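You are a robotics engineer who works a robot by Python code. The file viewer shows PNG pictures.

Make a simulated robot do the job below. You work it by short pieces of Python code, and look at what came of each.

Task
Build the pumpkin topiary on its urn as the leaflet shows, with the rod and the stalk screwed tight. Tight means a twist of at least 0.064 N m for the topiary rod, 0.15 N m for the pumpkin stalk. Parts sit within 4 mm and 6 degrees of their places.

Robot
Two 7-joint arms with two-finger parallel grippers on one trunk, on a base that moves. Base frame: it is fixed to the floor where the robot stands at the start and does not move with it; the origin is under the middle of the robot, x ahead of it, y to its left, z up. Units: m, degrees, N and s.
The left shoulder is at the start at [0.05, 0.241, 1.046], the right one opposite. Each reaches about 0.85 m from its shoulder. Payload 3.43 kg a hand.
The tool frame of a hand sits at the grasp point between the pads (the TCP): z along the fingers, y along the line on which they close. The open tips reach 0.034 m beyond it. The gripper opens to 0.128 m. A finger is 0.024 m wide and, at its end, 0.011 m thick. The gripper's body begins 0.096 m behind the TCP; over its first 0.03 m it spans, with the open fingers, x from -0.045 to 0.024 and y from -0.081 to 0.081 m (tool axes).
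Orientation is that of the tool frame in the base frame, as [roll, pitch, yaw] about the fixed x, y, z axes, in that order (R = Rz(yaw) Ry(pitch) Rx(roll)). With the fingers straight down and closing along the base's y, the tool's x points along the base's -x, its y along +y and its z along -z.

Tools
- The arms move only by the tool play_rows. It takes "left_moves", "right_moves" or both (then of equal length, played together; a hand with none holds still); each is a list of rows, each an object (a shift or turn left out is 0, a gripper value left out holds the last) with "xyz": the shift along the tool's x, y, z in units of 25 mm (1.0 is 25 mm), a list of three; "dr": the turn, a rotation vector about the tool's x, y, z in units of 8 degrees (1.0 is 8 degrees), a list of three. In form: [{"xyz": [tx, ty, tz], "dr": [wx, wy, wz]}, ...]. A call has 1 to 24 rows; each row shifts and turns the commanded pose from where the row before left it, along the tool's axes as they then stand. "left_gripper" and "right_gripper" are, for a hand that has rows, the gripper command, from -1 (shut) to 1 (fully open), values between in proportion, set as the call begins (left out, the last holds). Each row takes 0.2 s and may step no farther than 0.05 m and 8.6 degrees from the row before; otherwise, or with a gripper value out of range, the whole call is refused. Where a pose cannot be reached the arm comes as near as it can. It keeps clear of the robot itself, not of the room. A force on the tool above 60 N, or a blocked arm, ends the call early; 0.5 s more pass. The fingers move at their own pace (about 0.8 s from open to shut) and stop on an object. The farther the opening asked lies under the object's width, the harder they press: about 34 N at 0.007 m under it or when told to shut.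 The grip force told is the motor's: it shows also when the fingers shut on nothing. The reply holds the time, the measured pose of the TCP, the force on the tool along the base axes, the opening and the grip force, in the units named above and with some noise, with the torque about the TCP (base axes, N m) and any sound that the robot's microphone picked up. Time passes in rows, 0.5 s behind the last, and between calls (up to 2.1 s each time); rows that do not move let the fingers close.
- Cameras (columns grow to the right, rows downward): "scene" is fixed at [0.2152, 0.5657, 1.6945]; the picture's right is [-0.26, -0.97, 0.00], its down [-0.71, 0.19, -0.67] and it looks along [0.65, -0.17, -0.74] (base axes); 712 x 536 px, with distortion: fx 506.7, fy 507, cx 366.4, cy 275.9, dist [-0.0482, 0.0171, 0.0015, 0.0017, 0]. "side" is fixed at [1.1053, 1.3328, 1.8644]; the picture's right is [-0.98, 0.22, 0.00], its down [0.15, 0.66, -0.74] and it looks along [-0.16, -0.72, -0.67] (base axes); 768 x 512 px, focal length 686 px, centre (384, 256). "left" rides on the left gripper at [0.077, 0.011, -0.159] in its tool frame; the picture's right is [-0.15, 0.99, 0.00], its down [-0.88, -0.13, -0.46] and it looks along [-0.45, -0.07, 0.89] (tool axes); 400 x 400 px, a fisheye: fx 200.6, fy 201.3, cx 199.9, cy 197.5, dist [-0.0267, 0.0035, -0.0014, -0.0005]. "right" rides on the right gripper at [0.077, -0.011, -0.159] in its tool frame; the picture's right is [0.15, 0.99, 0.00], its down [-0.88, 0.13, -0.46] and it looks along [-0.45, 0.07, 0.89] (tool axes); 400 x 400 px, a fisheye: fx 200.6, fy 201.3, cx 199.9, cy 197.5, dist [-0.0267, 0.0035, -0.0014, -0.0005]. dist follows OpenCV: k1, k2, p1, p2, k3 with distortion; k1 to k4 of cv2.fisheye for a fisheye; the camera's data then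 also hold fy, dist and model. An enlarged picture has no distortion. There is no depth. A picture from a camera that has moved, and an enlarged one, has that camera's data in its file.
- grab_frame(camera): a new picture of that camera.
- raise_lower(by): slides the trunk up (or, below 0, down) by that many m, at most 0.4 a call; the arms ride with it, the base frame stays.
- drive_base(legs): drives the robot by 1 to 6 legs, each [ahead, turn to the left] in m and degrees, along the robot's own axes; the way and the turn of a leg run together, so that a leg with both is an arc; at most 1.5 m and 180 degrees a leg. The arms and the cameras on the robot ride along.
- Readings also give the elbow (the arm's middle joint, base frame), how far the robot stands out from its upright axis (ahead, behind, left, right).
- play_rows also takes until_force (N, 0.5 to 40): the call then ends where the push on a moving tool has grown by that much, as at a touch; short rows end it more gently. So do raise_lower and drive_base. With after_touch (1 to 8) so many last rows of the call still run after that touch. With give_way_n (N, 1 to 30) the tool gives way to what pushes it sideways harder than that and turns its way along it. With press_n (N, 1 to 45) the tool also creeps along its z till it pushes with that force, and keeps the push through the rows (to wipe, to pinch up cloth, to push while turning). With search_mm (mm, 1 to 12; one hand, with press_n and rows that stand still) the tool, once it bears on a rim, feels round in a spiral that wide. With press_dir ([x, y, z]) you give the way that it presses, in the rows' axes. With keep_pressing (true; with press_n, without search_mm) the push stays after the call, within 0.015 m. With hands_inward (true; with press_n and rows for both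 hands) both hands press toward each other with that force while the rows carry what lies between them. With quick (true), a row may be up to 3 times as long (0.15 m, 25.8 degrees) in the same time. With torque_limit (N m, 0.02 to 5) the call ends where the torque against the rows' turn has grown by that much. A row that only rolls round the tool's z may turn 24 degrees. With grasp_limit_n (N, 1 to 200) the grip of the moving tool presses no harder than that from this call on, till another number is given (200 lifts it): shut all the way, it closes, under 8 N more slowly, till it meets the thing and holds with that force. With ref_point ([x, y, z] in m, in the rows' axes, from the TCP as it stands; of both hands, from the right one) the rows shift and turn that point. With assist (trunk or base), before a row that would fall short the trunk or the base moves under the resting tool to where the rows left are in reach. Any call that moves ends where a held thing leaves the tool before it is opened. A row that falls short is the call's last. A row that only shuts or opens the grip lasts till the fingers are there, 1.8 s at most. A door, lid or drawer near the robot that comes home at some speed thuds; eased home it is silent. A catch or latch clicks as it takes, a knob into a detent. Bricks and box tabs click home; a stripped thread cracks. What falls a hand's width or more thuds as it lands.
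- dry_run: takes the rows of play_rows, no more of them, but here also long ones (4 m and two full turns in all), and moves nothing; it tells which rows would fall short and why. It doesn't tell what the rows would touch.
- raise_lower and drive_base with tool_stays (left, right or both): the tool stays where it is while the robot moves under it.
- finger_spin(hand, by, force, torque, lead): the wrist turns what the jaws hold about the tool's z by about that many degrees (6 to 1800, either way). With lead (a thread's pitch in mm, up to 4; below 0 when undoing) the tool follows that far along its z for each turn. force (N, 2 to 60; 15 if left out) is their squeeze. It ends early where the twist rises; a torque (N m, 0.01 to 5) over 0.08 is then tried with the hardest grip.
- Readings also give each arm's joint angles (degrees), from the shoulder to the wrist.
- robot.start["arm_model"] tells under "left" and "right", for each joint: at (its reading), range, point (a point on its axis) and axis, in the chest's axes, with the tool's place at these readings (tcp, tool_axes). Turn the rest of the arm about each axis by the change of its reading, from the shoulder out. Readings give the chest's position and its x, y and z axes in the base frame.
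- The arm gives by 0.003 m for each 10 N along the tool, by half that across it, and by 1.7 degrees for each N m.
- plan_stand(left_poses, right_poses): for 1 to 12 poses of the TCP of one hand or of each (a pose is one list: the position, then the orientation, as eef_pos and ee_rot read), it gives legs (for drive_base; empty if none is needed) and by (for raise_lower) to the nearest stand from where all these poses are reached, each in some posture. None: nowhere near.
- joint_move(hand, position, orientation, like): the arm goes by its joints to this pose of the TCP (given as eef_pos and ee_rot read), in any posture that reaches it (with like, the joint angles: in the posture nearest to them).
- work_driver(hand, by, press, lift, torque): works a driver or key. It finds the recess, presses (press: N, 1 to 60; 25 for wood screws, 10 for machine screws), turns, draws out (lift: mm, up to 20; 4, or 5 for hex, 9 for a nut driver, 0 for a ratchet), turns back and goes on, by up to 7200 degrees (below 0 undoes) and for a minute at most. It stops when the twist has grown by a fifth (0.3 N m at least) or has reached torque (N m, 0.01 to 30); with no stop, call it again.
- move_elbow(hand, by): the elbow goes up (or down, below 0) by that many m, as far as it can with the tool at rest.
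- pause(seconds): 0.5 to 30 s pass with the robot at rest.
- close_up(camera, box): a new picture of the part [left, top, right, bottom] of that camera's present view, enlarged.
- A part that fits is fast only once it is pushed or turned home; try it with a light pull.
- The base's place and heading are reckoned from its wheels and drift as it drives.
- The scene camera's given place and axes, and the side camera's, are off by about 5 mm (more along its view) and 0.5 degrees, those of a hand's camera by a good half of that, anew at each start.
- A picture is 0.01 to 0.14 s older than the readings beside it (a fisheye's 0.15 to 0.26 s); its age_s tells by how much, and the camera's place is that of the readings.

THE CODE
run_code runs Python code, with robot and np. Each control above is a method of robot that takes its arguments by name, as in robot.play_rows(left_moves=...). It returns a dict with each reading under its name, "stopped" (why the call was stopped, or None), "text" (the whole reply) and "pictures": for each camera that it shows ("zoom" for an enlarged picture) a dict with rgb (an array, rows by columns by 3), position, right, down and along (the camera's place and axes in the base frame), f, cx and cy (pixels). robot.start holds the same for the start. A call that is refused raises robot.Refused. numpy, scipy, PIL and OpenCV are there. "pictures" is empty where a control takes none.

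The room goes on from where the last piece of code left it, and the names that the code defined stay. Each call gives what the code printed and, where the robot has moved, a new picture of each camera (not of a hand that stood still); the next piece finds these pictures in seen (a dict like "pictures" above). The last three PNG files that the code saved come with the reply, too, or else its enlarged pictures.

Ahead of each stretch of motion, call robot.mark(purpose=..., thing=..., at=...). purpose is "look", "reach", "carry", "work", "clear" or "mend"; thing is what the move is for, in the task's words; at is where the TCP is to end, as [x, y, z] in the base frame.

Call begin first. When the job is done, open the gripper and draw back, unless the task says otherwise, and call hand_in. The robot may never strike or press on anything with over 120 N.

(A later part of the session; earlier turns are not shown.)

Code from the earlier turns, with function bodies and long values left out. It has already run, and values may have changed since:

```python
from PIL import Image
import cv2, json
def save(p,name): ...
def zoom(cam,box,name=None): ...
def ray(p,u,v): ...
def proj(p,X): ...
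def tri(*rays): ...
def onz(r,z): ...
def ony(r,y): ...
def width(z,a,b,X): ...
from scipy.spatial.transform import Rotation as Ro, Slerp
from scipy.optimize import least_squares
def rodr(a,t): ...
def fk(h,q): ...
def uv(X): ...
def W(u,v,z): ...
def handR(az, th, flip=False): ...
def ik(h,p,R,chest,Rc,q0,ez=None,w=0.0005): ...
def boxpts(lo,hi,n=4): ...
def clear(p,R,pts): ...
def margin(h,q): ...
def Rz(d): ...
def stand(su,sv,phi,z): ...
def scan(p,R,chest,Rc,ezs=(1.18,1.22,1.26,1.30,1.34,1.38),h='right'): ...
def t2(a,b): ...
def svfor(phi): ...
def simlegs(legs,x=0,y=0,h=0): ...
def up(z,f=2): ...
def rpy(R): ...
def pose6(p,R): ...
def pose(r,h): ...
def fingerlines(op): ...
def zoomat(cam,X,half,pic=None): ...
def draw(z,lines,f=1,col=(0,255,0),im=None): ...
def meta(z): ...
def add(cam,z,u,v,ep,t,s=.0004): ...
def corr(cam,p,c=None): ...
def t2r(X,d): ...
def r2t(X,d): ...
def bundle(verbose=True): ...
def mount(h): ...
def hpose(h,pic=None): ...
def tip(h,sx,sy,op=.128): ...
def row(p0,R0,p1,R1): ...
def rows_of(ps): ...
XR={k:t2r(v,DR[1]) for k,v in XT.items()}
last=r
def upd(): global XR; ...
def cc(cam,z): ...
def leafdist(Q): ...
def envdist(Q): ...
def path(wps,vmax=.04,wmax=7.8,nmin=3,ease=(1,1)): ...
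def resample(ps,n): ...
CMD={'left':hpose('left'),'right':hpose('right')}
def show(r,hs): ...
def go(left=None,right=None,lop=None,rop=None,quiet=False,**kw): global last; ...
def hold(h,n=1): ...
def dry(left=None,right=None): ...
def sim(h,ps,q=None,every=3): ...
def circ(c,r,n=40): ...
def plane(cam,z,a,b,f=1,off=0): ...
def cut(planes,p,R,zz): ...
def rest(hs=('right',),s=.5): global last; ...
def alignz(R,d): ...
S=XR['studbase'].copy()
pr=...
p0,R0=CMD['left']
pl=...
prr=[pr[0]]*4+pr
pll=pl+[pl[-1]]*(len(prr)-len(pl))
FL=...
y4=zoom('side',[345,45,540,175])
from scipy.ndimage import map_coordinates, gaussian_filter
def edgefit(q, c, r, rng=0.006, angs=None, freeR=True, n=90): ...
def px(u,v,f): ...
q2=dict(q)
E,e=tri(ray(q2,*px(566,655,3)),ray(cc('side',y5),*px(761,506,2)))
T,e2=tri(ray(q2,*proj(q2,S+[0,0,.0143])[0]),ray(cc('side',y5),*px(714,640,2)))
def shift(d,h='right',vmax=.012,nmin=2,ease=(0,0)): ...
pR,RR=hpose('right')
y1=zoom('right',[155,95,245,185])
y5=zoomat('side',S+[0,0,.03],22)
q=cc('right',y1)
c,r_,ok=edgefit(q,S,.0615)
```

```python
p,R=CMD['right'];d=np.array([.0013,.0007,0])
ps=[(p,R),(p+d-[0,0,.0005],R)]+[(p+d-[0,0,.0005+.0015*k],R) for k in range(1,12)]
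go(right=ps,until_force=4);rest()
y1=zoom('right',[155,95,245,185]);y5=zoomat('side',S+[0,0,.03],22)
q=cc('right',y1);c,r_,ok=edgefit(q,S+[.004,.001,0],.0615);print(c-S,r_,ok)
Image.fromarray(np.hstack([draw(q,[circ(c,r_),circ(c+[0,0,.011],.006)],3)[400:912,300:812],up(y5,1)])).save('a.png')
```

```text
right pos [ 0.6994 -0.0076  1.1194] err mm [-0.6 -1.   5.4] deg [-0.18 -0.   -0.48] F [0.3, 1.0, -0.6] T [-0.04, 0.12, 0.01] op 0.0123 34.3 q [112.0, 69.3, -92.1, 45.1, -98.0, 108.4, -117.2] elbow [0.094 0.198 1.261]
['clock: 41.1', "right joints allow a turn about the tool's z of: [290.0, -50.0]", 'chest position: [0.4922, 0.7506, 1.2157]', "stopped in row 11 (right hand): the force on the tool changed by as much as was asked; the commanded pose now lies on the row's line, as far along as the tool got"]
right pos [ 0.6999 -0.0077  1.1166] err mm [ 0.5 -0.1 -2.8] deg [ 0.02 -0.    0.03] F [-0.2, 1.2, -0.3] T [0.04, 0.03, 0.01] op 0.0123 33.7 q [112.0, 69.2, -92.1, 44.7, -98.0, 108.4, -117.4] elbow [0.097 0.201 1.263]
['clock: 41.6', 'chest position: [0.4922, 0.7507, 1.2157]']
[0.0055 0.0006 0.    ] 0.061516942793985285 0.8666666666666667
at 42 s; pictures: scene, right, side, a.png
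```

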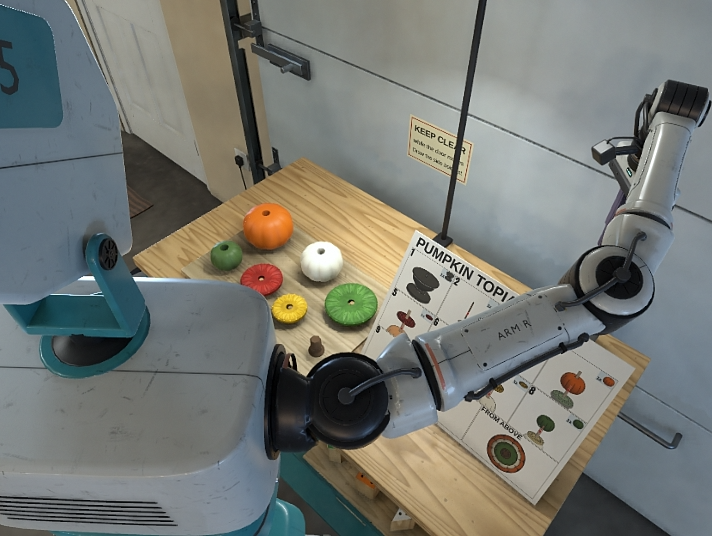

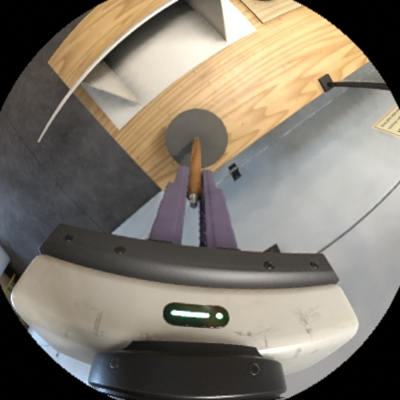

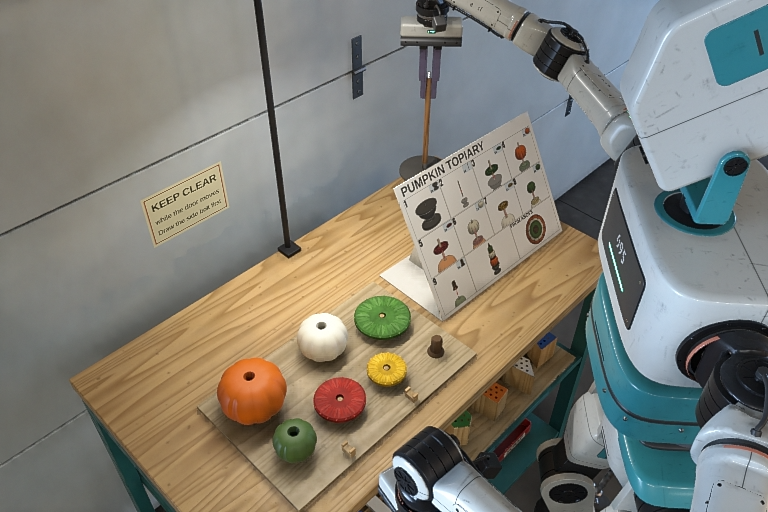

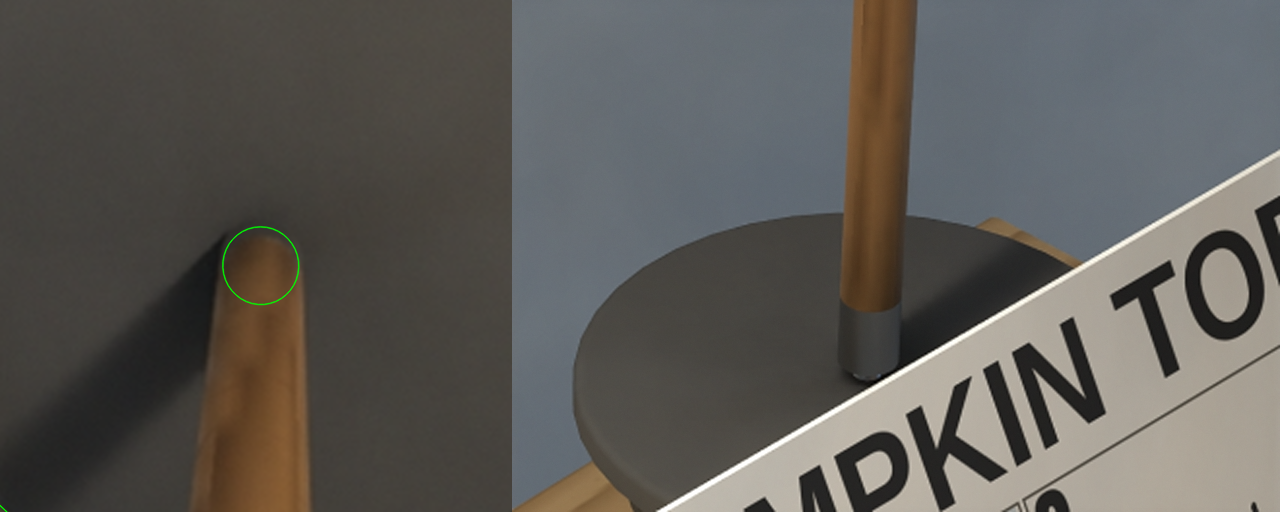

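```python
ref_side=y5
robot.mark(purpose='work',thing='topiary rod',at=[.6999,-.0077,1.1136])
last=robot.finger_spin(hand='right',by=1440,force=15,torque=.13,lead=1.0);print(last['text'])
CMD['right']=hpose('right')
y5=zoomat('side',S+[0,0,.03],22);y4=zoom('side',[345,45,540,175])
Image.fromarray(np.hstack([y5['rgb'],y4['rgb']])).save('a.png')
```

```text
clock: 98.8
left_eef_pos: [0.9806, 0.942, 0.9595]
left_ee_rot: [-179.8, 0.0, -160.2]
left_ft_force: [-0.1, -0.2, -0.8]
left_mean force: [0.03, -0.08, -0.26]
left_ft_torque: [-0.02, 0.0, -0.01]
left_opening: 0.05
left_grip_force: 0.1
left_joint angles: [88.6, 68.4, -92.4, 112.9, -91.9, 86.6, -98.7]
left_elbow: [0.8186, 1.1986, 1.2151]
right_eef_pos: [0.702, -0.0109, 1.1176]
right_ee_rot: [179.5, -0.9, 140.1]
right_ft_force: [0.2, -0.1, -0.2]
right_mean force: [0.32, 1.16, -0.1]
right_ft_torque: [0.01, 0.0, -0.02]
right_opening: 0.0211
right_grip_force: 0.2
right_joint angles: [93.2, 64.7, -54.6, 40.2, -119.8, 115.7, 172.3]
right_elbow: [0.5307, 0.2016, 1.2374]
trunk travel left (down, up): [-0.388, 0.013]
robot x, y, heading: [0.4966, 0.7523, -16.8]
stands out: [0.472, 0.28, 0.585, 0.739]
chest position: [0.4916, 0.7504, 1.2163]
chest axes: [[0.9565, -0.2917, 0.0], [0.2917, 0.9565, 0.0], [0.0, 0.0, 1.0]]
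stops so far: 1
fingers rolled: 951.0
strokes: 12
at 99 s; pictures: scene, right, side, a.png
```

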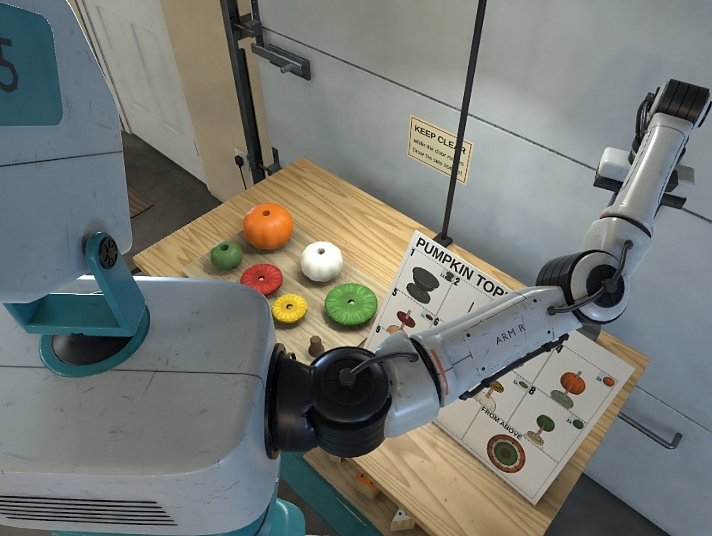

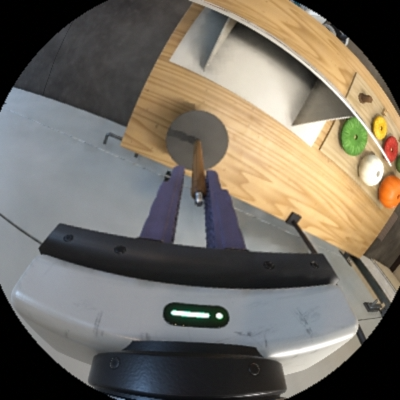

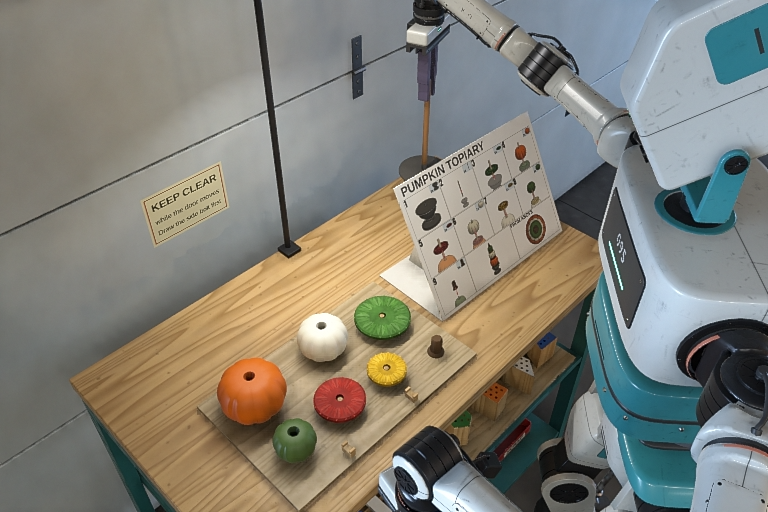

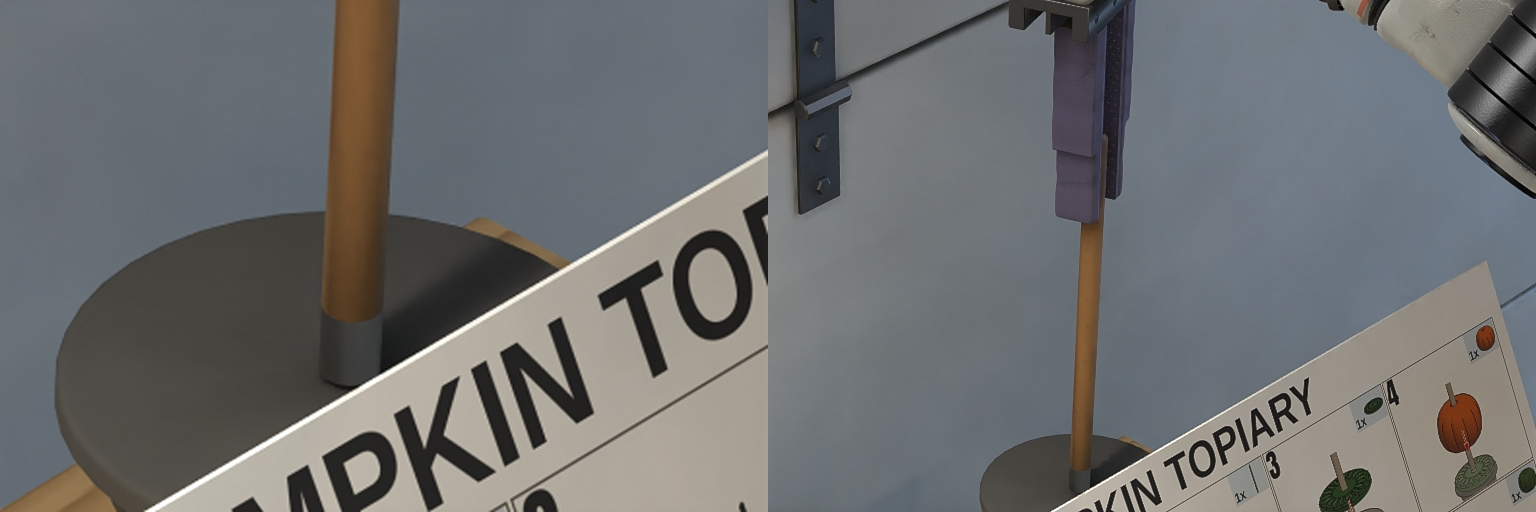

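```python
pR,RR=hpose('right');print(pR,rpy(RR))
y1=zoom('right',[140,100,255,215]);y6=zoomat('side',S+[0,0,.008],10)
q=cc('right',y1);c,r_,ok=edgefit(q,S+[.004,.0,0],.0615);print(c-S,r_,ok,'in hand',RR.T@(c-pR))
FL=[l@RR.T+pR for l in fingerlines(.0211)]+[np.array([[0,0,-.027],[0,0,.228]])@RR.T+pR,circ(c,r_)]
Image.fromarray(draw(q,FL,3)).save('a.png');save(y6,'b.png')
```

```text
[ 0.7018 -0.0106  1.1173] [179.4578  -0.9349 140.1497]
[ 0.0054 -0.      0.    ] 0.06199174097520324 0.7888888888888889 in hand [0.0006 0.0017 0.2326]
at 99 s; pictures: a.png, b.png
```

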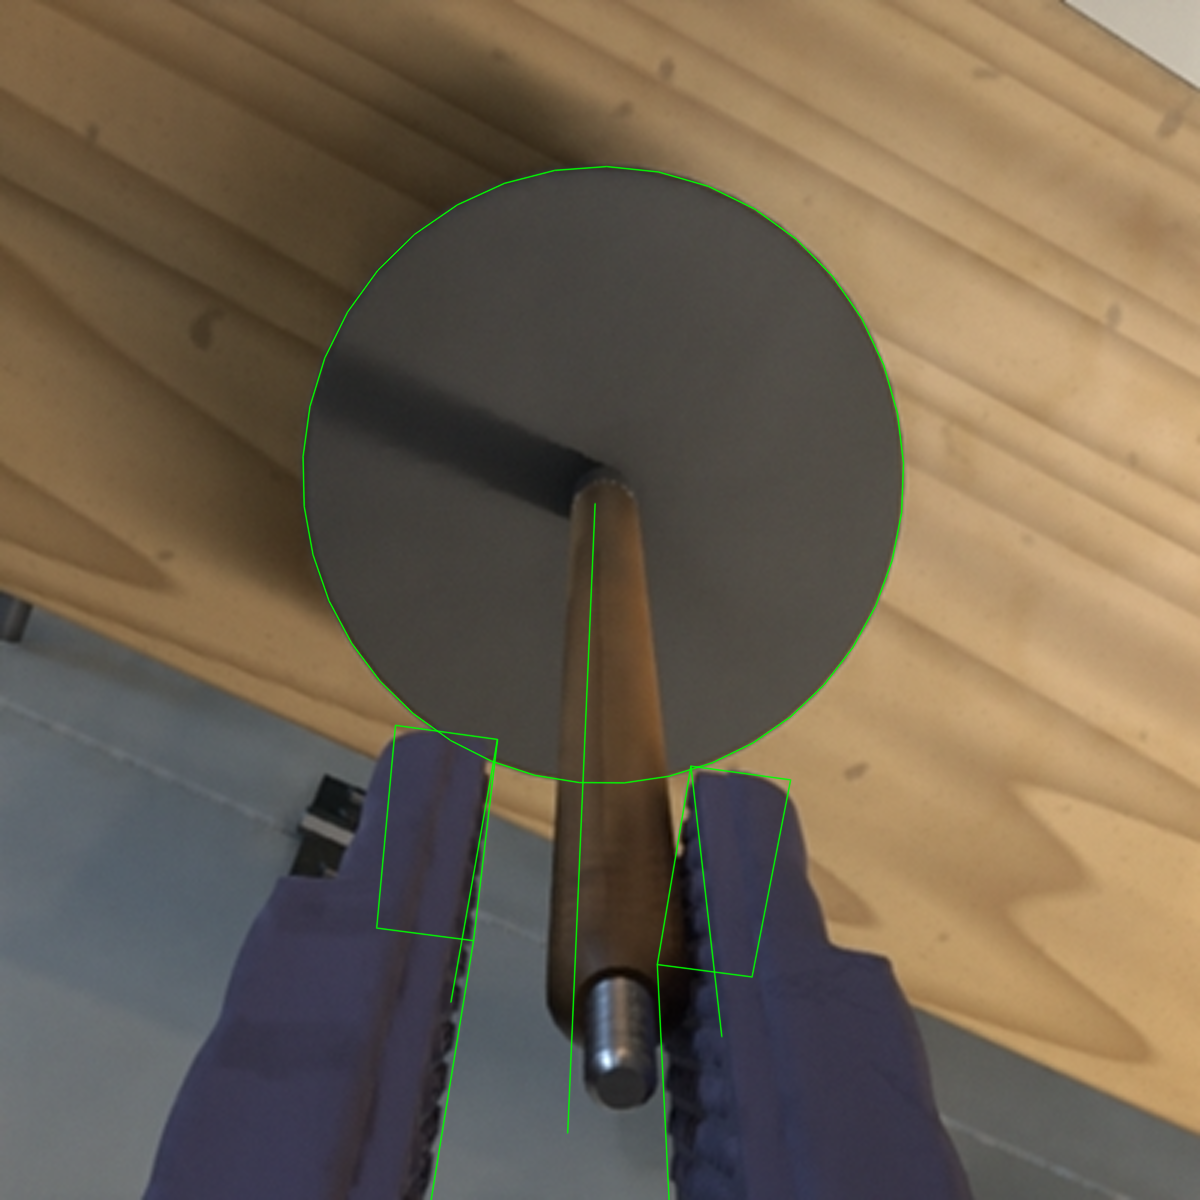

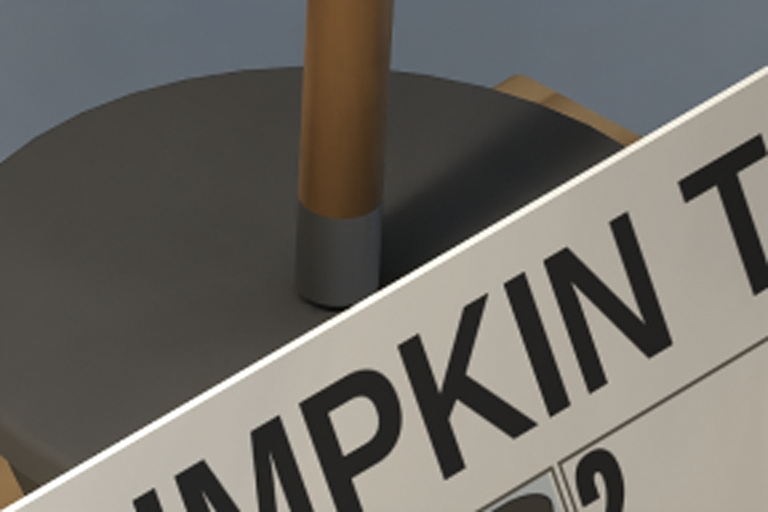

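```python
def roll(deg,n=None,dz=0,h='right'):
    p,R=CMD[h];n=n or int(np.ceil(abs(deg)/23.5))
    return [(p+R[:,2]*dz*k/n,R@Rz(deg*k/n)) for k in range(n+1)]
ps=roll(-290);ps=[ps[0]]*2+ps
go(right=ps,rop=.036,quiet=True);rest()
pR,RR=hpose('right');print(pR,rpy(RR))
y1=zoom('right',[140,100,255,215]);y4=zoom('side',[345,45,540,175])
q=cc('right',y1);c,r_,ok=edgefit(q,S+[.004,.0,0],.0615);print(c-S,r_,ok,'in hand',RR.T@(c-pR))
FL=[l@RR.T+pR for l in fingerlines(.036)]+[np.array([[0,0,-.027],[0,0,.228]])@RR.T+pR,circ(c,r_)]
Image.fromarray(draw(q,FL,3)).save('a.png');Image.fromarray(draw(cc('side',y4),FL,2)).save('b.png')
```

```text
right pos [ 0.702  -0.0087  1.1163] err mm [ 0.2  1.9 -1. ] deg [-0.12 -0.2   0.07] F [0.0, 0.3, 0.1] T [0.03, -0.05, 0.04] op 0.0362 0.1 q [99.9, 66.9, -70.0, 41.5, -109.5, 112.6, -115.5] elbow [0.113 0.209 1.25 ]
['clock: 103.0', 'chest position: [0.4916, 0.7505, 1.2162]']
[ 0.702  -0.0087  1.1163] [-179.5376   -0.7796   70.2175]
[ 0.0046 -0.0003  0.    ] 0.06191671378191061 0.8888888888888888 in hand [-0.0003 -0.0011  0.2316]
at 103 s; pictures: scene, right, side, a.png, b.png
```

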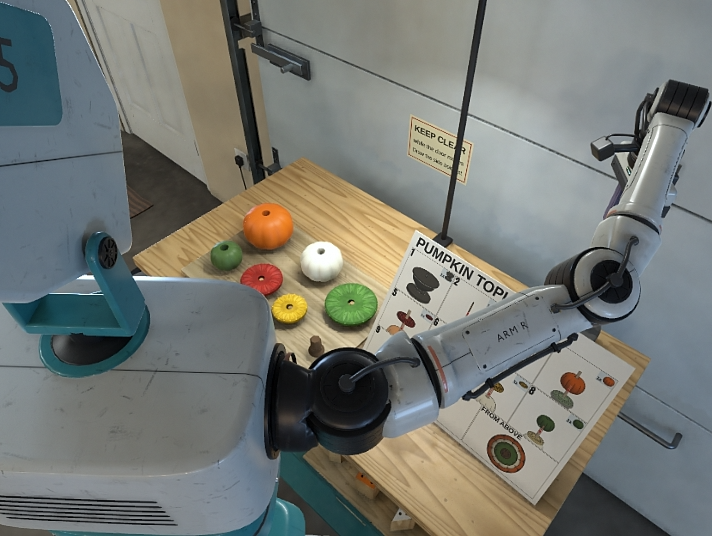

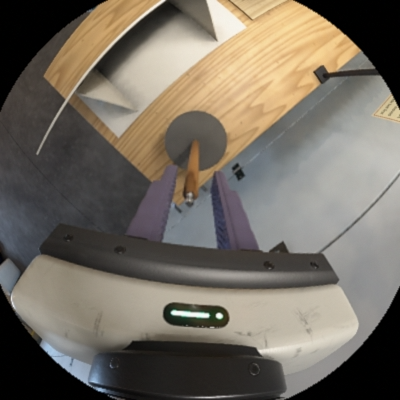

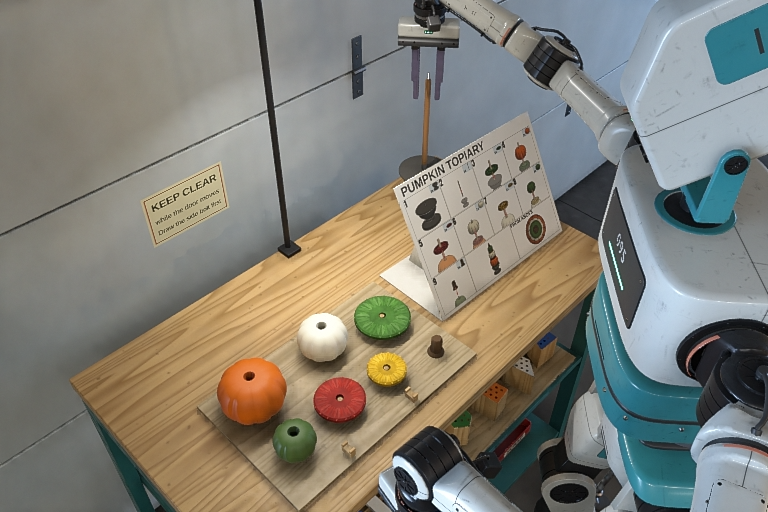

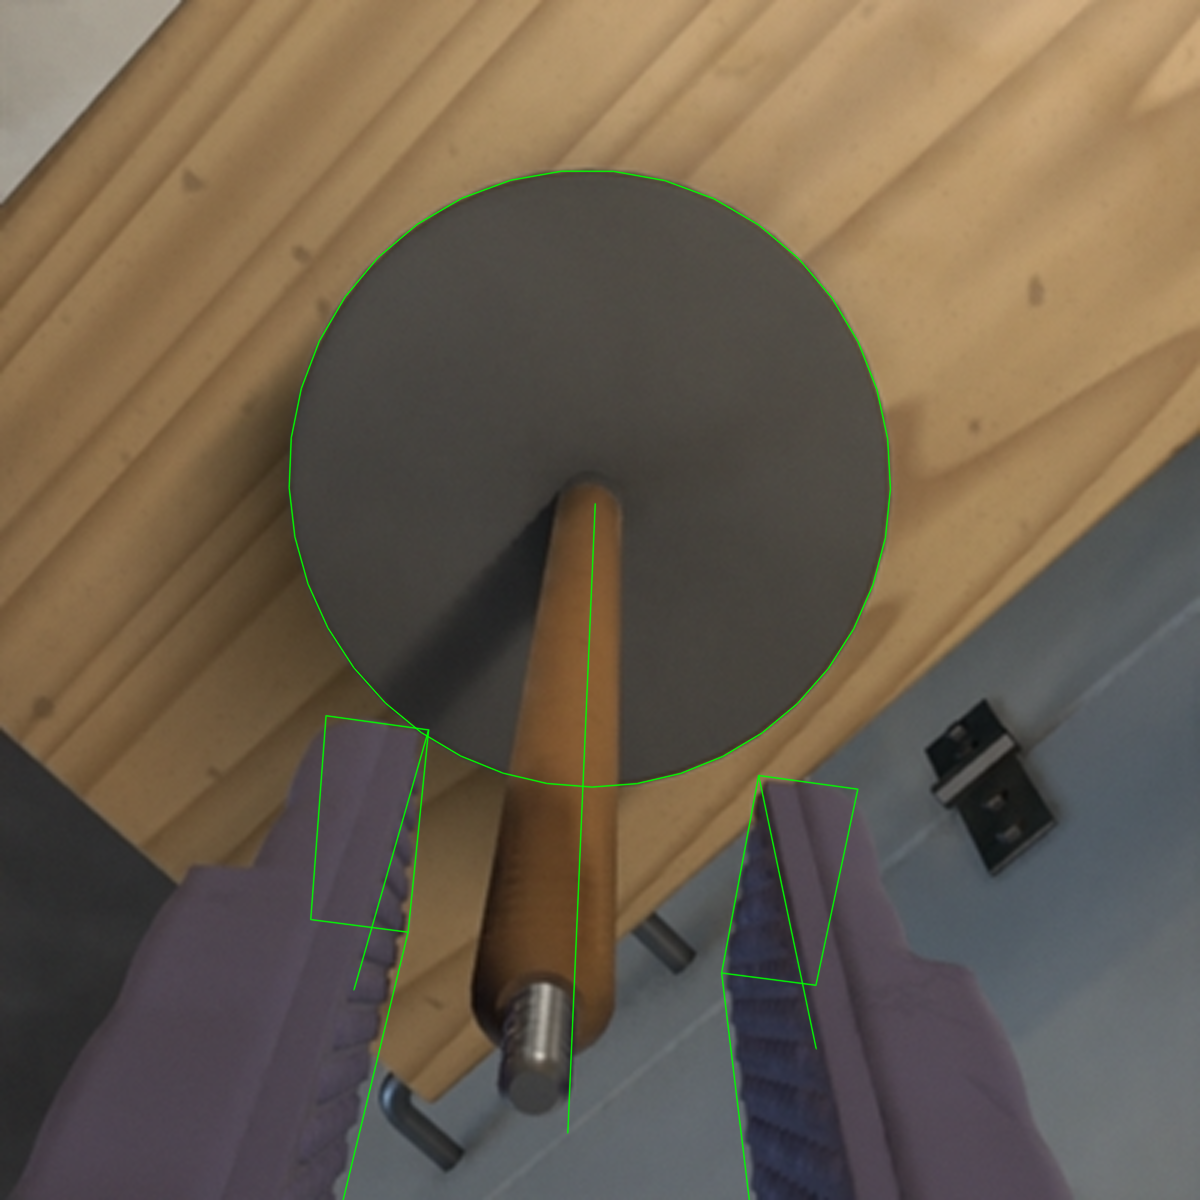

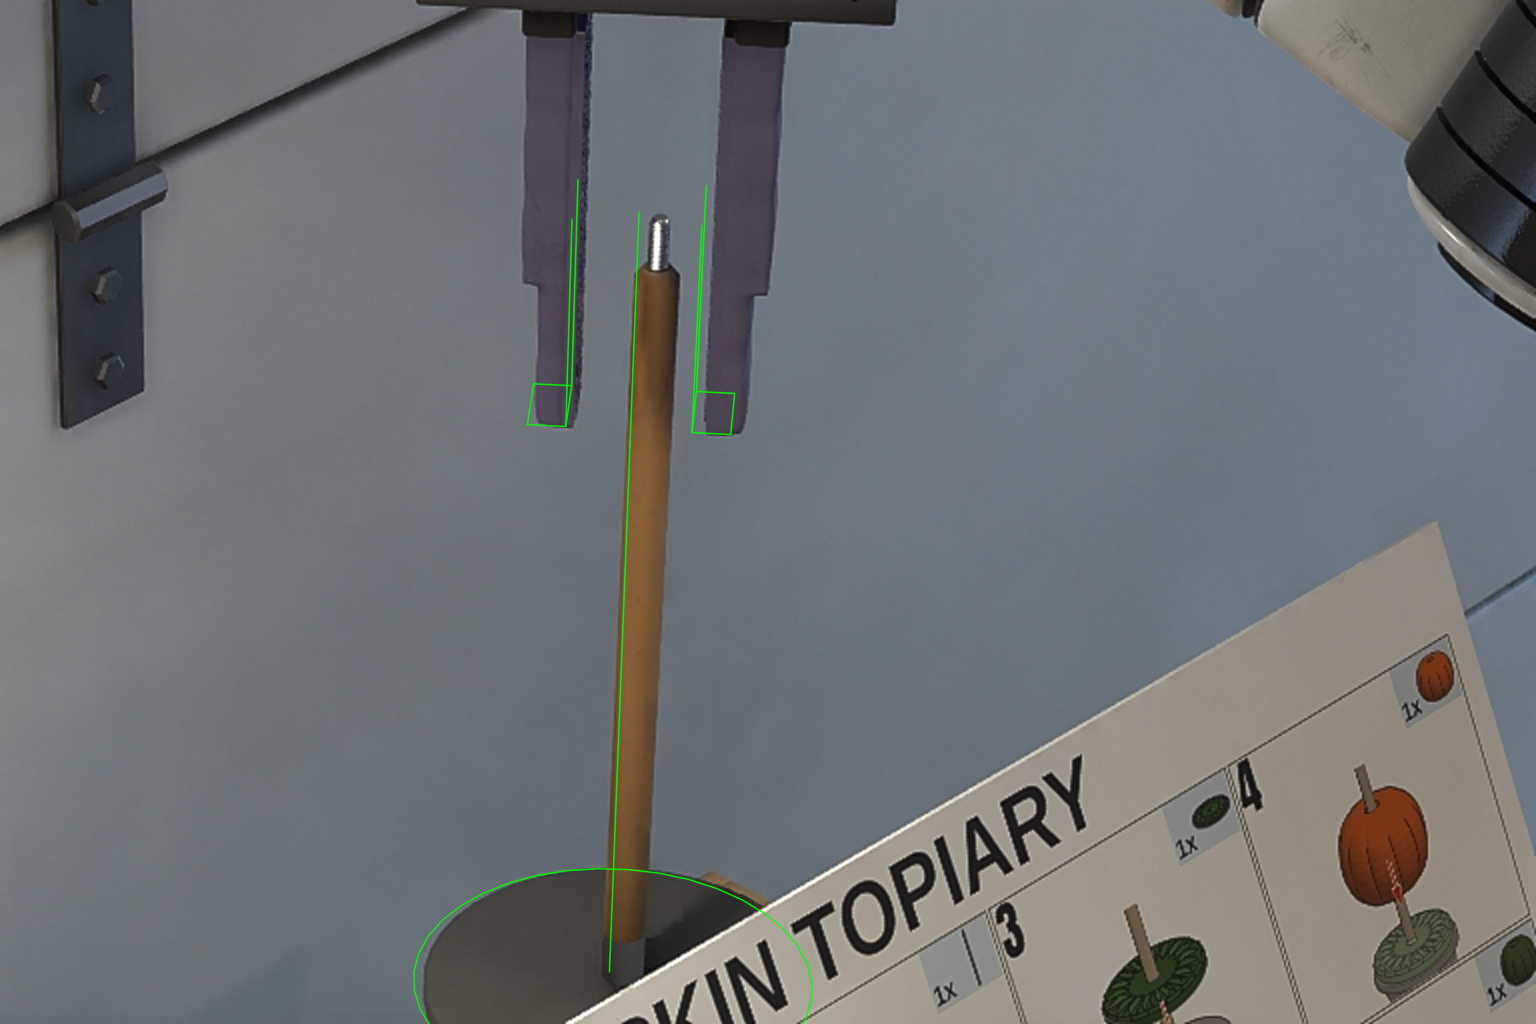

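```python
Tp=onz(ray(q,*px(535,1091,3)),1.141);print(Tp,Tp-pR,c)
tg=np.r_[.8*Tp[:2]+.2*c[:2],pR[2]];assert np.linalg.norm(tg-pR)<.006
CMD['right']=(pR,RR);Rv=handR(70.2-180,0,True)
go(right=path([CMD['right'],(tg,Rv)],nmin=2,ease=(0,0))+[(tg,Rv)]*2,rop=0)
go(right=roll(168,24),press_n=10,torque_limit=.10)
rest()
print(last['text'])
y6b=zoomat('side',S+[0,0,.008],10);Image.fromarray(np.hstack([y6['rgb'],y6b['rgb']])).save('a.png')
```

```text
[ 0.7   -0.006  1.141] [-0.002   0.0027  0.0247] [ 0.7001 -0.005   0.8847]
right pos [ 0.7004 -0.0074  1.1157] err mm [ 0.4 -1.6 -0.6] deg [-0.22  0.15  0.  ] F [0.1, 0.4, 0.7] T [0.01, -0.04, 0.01] op 0.0117 33.9 q [99.0, 68.9, -69.7, 45.9, -108.7, 112.5, -113.3] elbow [0.098 0.207 1.242]
['clock: 103.8', "right joints allow a turn about the tool's z of: [280.0, -60.0]", 'chest position: [0.4917, 0.7504, 1.2162]']
right pos [ 0.7001 -0.005   1.1157] err mm [ 0.1  0.9 -0.6] deg [ 0.04 -0.05  0.3 ] F [0.2, 3.2, 9.1] T [0.06, 0.11, -0.04] op 0.0117 34.3 q [93.2, 67.9, -59.1, 45.9, -113.9, 114.6, 53.6] elbow [0.106 0.207 1.233]
['clock: 109.0', "right joints allow a turn about the tool's z of: [110.0, -220.0]", 'chest position: [0.4937, 0.7525, 1.2164]']
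right pos [ 0.7001 -0.005   1.1157] err mm [0. 0. 0.] deg [ 0.    0.   -0.02] F [1.0, 3.5, 9.7] T [0.04, 0.1, 0.01] op 0.0117 34.2 q [93.2, 67.9, -59.1, 45.9, -113.9, 114.6, 53.6] elbow [0.106 0.207 1.233]
['clock: 109.5', 'chest position: [0.4937, 0.7525, 1.2165]']
clock: 109.5
left_eef_pos: [0.9796, 0.9427, 0.9587]
left_ee_rot: [-179.7, 0.0, -160.2]
left_ft_force: [0.6, 0.0, 0.6]
left_mean force: [-0.21, 0.13, 0.44]
left_ft_torque: [-0.04, 0.03, 0.01]
left_opening: 0.05
left_grip_force: 0.0
left_joint angles: [88.6, 68.4, -92.4, 112.9, -91.9, 86.6, -98.7]
left_elbow: [0.8186, 1.1986, 1.2151]
right_eef_pos: [0.7006, -0.004, 1.1158]
right_ee_rot: [180.0, 0.1, -97.5]
right_ft_force: [1.0, 3.5, 9.7]
right_mean force: [0.66, 3.37, 8.99]
right_ft_torque: [0.04, 0.1, 0.01]
right_opening: 0.0117
right_grip_force: 34.2
right_joint angles: [93.2, 67.9, -59.1, 45.9, -113.9, 114.6, 53.6]
right_elbow: [0.5142, 0.1993, 1.2327]
trunk travel left (down, up): [-0.388, 0.013]
robot x, y, heading: [0.4966, 0.7524, -16.8]
stands out: [0.487, 0.28, 0.586, 0.761]
chest position: [0.4937, 0.7525, 1.2165]
chest axes: [[0.9565, -0.2916, 0.0007], [0.2916, 0.9565, -0.0015], [-0.0002, 0.0016, 1.0]]
stops so far: 1
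at 110 s; pictures: scene, right, side, a.png
```

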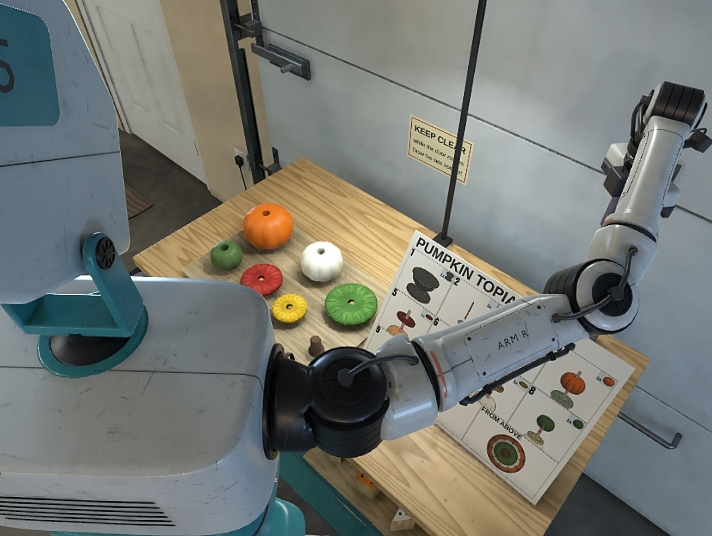

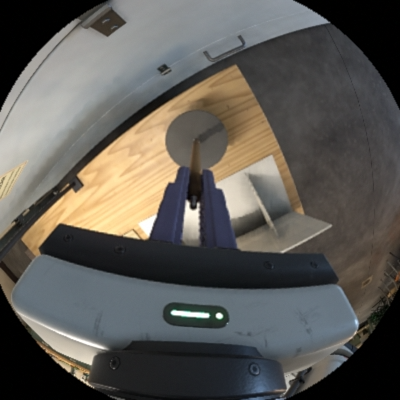

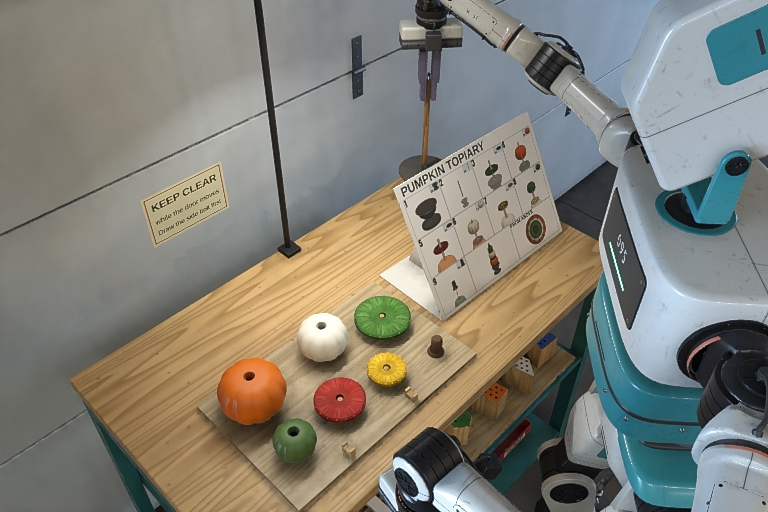

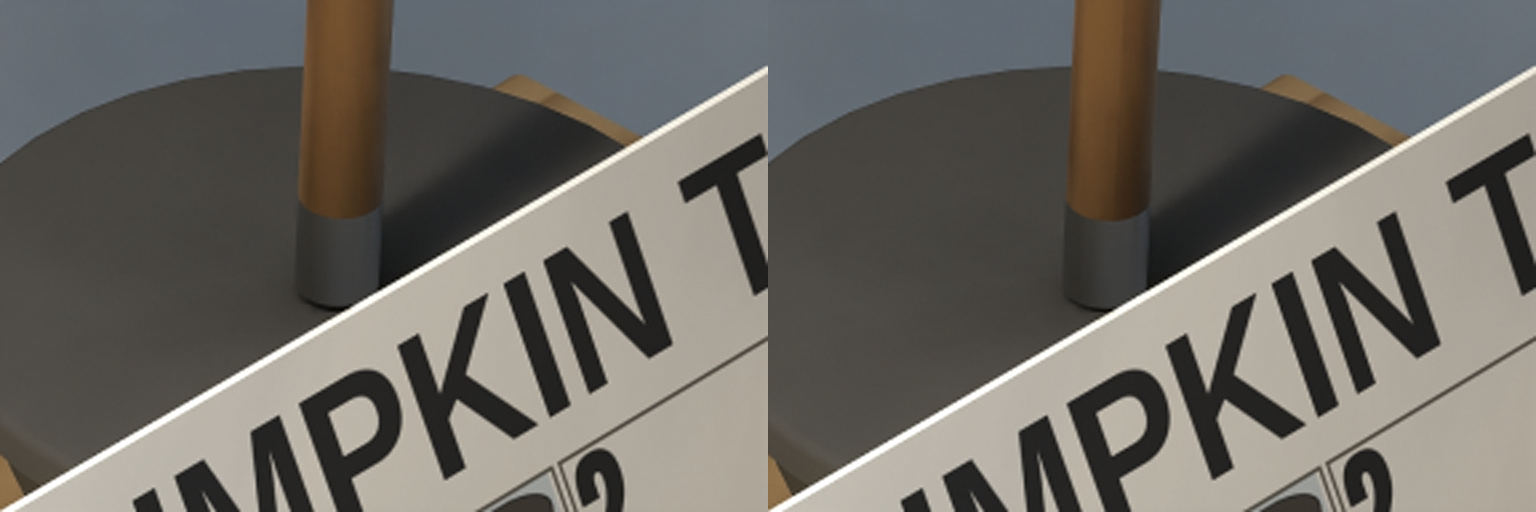

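```python
go(right=roll(105,15),press_n=10,torque_limit=.10)
y6c=zoomat('side',S+[0,0,.008],10);Image.fromarray(cv2.resize(np.hstack([z['rgb'][170:340,260:420] for z in (y6,y6b,y6c)]),None,fx=3,fy=3,interpolation=cv2.INTER_CUBIC)).save('a.png')
```

```text
right pos [ 0.7012 -0.0053  1.1152] err mm [ 1.1 -0.3 -0.4] deg [-0.04 -0.05 -0.23] F [2.1, -1.7, 10.5] T [0.03, 0.11, 0.02] op 0.0117 34.3 q [89.4, 66.9, -51.4, 45.9, -118.7, 116.0, 157.9] elbow [0.108 0.209 1.227]
['clock: 113.0', "right joints allow a turn about the tool's z of: [10.0, -330.0]", 'chest position: [0.4926, 0.7517, 1.2164]']
at 113 s; pictures: scene, right, side, a.png
```

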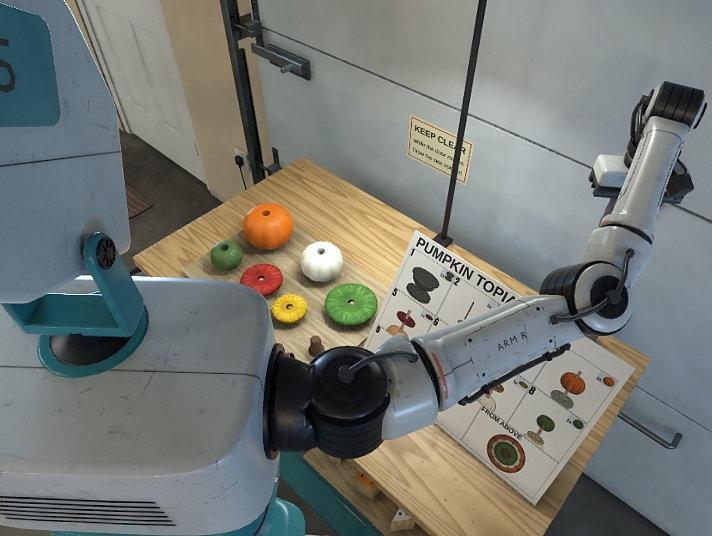

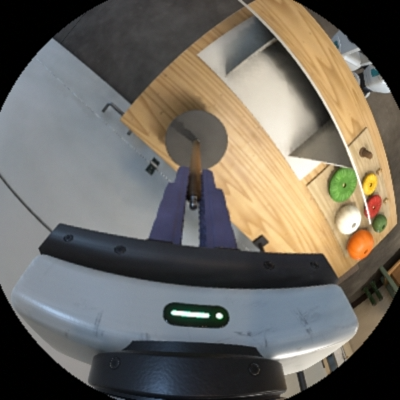

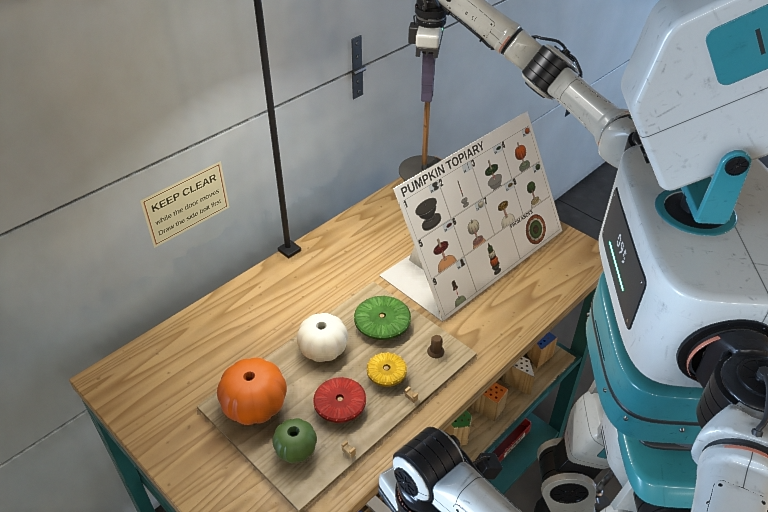

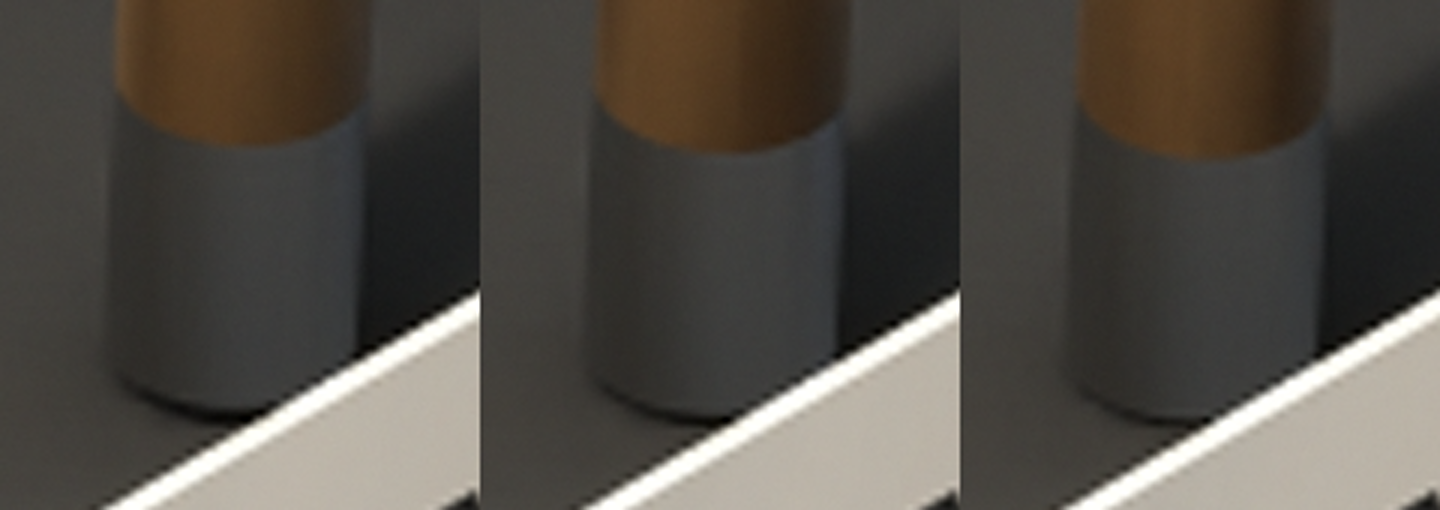

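```python
p,R=CMD['right'];yaw=rpy(R)[2];tg=np.array([.7002,-.0058,p[2]])
ps=[(p,R)]*3+[(p+(tg-p)*k/13,handR(yaw-180+290*k/13,0,True)) for k in range(1,14)]
# pure rolls only, so that each row may take 24 degrees
ps=[(p,R)]*2+roll(-290)
go(right=ps,rop=.034)
go(right=hold('right',1),rop=0)
go(right=roll(168,24),press_n=10,torque_limit=.10)
y6d=zoomat('side',S+[0,0,.008],10);Image.fromarray(cv2.resize(np.hstack([z['rgb'][170:340,260:420] for z in (y6b,y6c,y6d)]),None,fx=3,fy=3,interpolation=cv2.INTER_CUBIC)).save('a.png')
```

```text
right pos [ 0.7001 -0.0056  1.1096] err mm [-1.1 -0.4 -5.6] deg [-0.04  0.42  0.13] F [0.0, 0.3, 0.7] T [-0.04, 0.01, 0.01] op 0.0338 0.1 q [97.4, 69.2, -69.0, 46.5, -108.4, 112.0, -130.1] elbow [0.1   0.203 1.237]
['clock: 117.9', "right joints allow a turn about the tool's z of: [300.0, -40.0]", 'chest position: [0.4925, 0.7508, 1.2165]']
right pos [ 0.7002 -0.0062  1.1096] err mm [-1.  -1.  -5.6] deg [-0.03  0.31  0.11] F [0.2, 0.0, -0.4] T [-0.01, -0.13, -0.01] op 0.012 33.9 q [97.4, 69.3, -68.9, 46.6, -108.3, 112.0, -130.1] elbow [0.1   0.206 1.243]
['clock: 118.4', "right joints allow a turn about the tool's z of: [300.0, -40.0]", 'chest position: [0.4925, 0.7507, 1.2165]']
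right pos [ 0.7007 -0.0049  1.1095] err mm [-0.5  0.4 -5.7] deg [0.11 0.01 0.1 ] F [1.8, 1.5, 10.7] T [0.09, 0.08, 0.02] op 0.0119 33.8 q [91.6, 68.7, -58.7, 46.9, -113.2, 113.8, 37.2] elbow [0.102 0.204 1.23 ]
['clock: 123.6', "right joints allow a turn about the tool's z of: [130.0, -210.0]", 'chest position: [0.493, 0.7523, 1.217]']
at 124 s; pictures: scene, right, side, a.png
```

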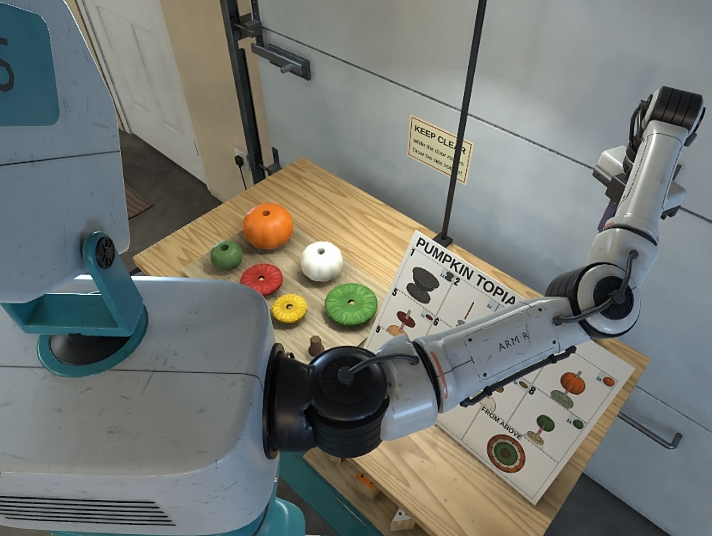

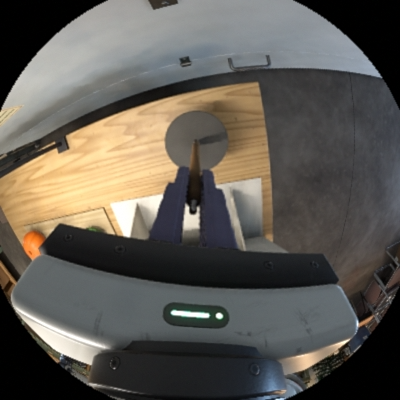

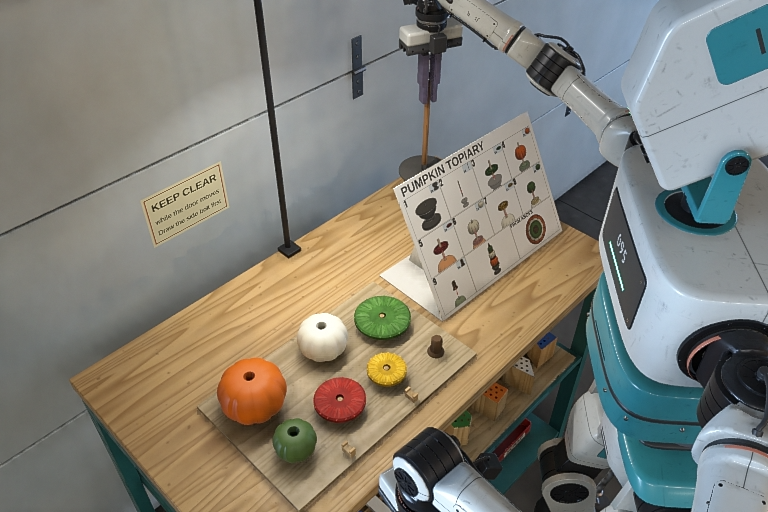

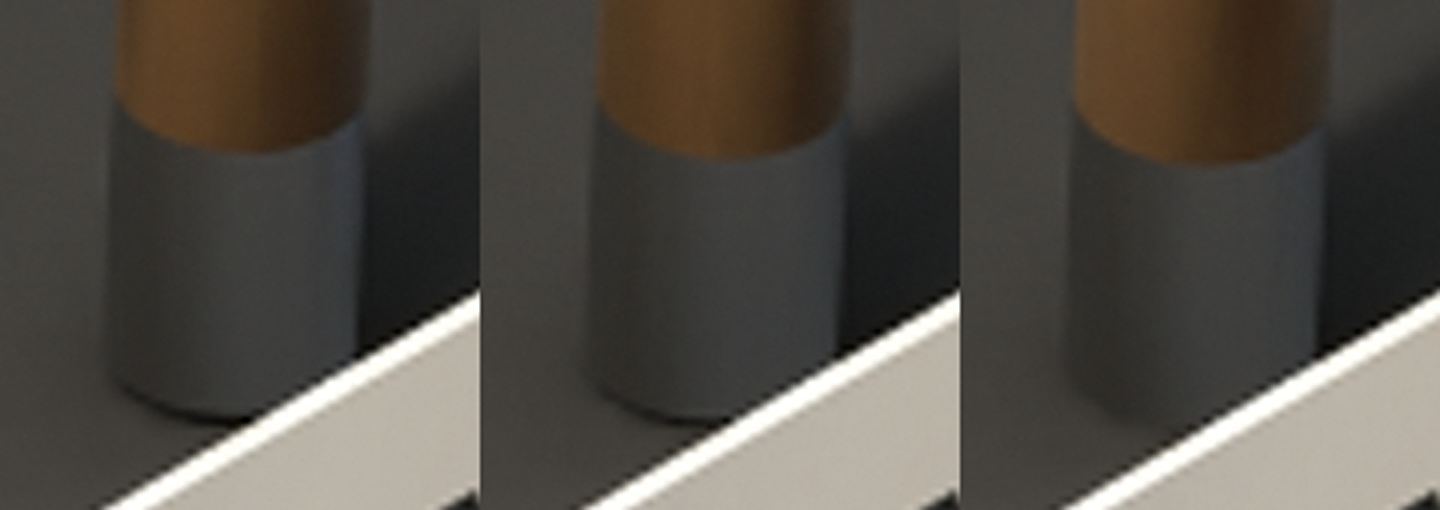

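```python
go(right=roll(120,24),press_n=10,torque_limit=.10)
print(last['text'])
y6e=zoomat('side',S+[0,0,.008],10);Image.fromarray(cv2.resize(np.hstack([z['rgb'][170:340,260:420] for z in (y6c,y6d,y6e)]),None,fx=3,fy=3,interpolation=cv2.INTER_CUBIC)).save('a.png')
```

```text
right pos [ 0.7018 -0.005   1.1076] err mm [ 1.1 -0.2 -1.9] deg [-0.16 -0.07 77.31] F [0.6, 1.1, 1.6] T [0.12, 0.0, -0.05] op 0.012 33.7 q [90.1, 68.3, -55.7, 47.2, -114.8, 114.5, 79.8] elbow [0.103 0.207 1.229]
['clock: 126.3', "right joints allow a turn about the tool's z of: [90.0, -250.0]", 'chest position: [0.4926, 0.7509, 1.2153]', 'stopped in row 9 (right hand): the torque grew by the amount asked; the commanded pose is now the measured one']
clock: 126.3
left_eef_pos: [0.9796, 0.9415, 0.9596]
left_ee_rot: [-179.8, 0.0, -160.2]
left_ft_force: [-0.5, 0.1, -0.6]
left_ft_torque: [-0.01, -0.01, 0.04]
left_opening: 0.05
left_grip_force: 0.0
left_joint angles: [88.6, 68.4, -92.4, 112.9, -91.9, 86.6, -98.7]
left_elbow: [0.8214, 1.1989, 1.2119]
right_eef_pos: [0.6997, -0.0051, 1.1097]
right_ee_rot: [-180.0, 0.1, -123.3]
right_ft_force: [0.6, 1.1, 1.6]
right_ft_torque: [0.12, 0.0, -0.05]
right_opening: 0.012
right_grip_force: 33.7
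right_joint angles: [90.1, 68.3, -55.7, 47.2, -114.8, 114.5, 79.8]
right_elbow: [0.5107, 0.1979, 1.2294]
right joints allow a turn about the tool's z of: [90.0, -250.0]
trunk travel left (down, up): [-0.388, 0.013]
robot x, y, heading: [0.4966, 0.7524, -16.8]
stands out: [0.488, 0.28, 0.586, 0.76]
chest position: [0.4926, 0.7509, 1.2153]
chest axes: [[0.9565, -0.2916, 0.0], [0.2916, 0.9565, -0.0006], [0.0001, 0.0005, 1.0]]
stops so far: 1
stopped in row 9 (right hand): the torque grew by the amount asked; the commanded pose is now the measured one
at 126 s; pictures: scene, right, side, a.png
```

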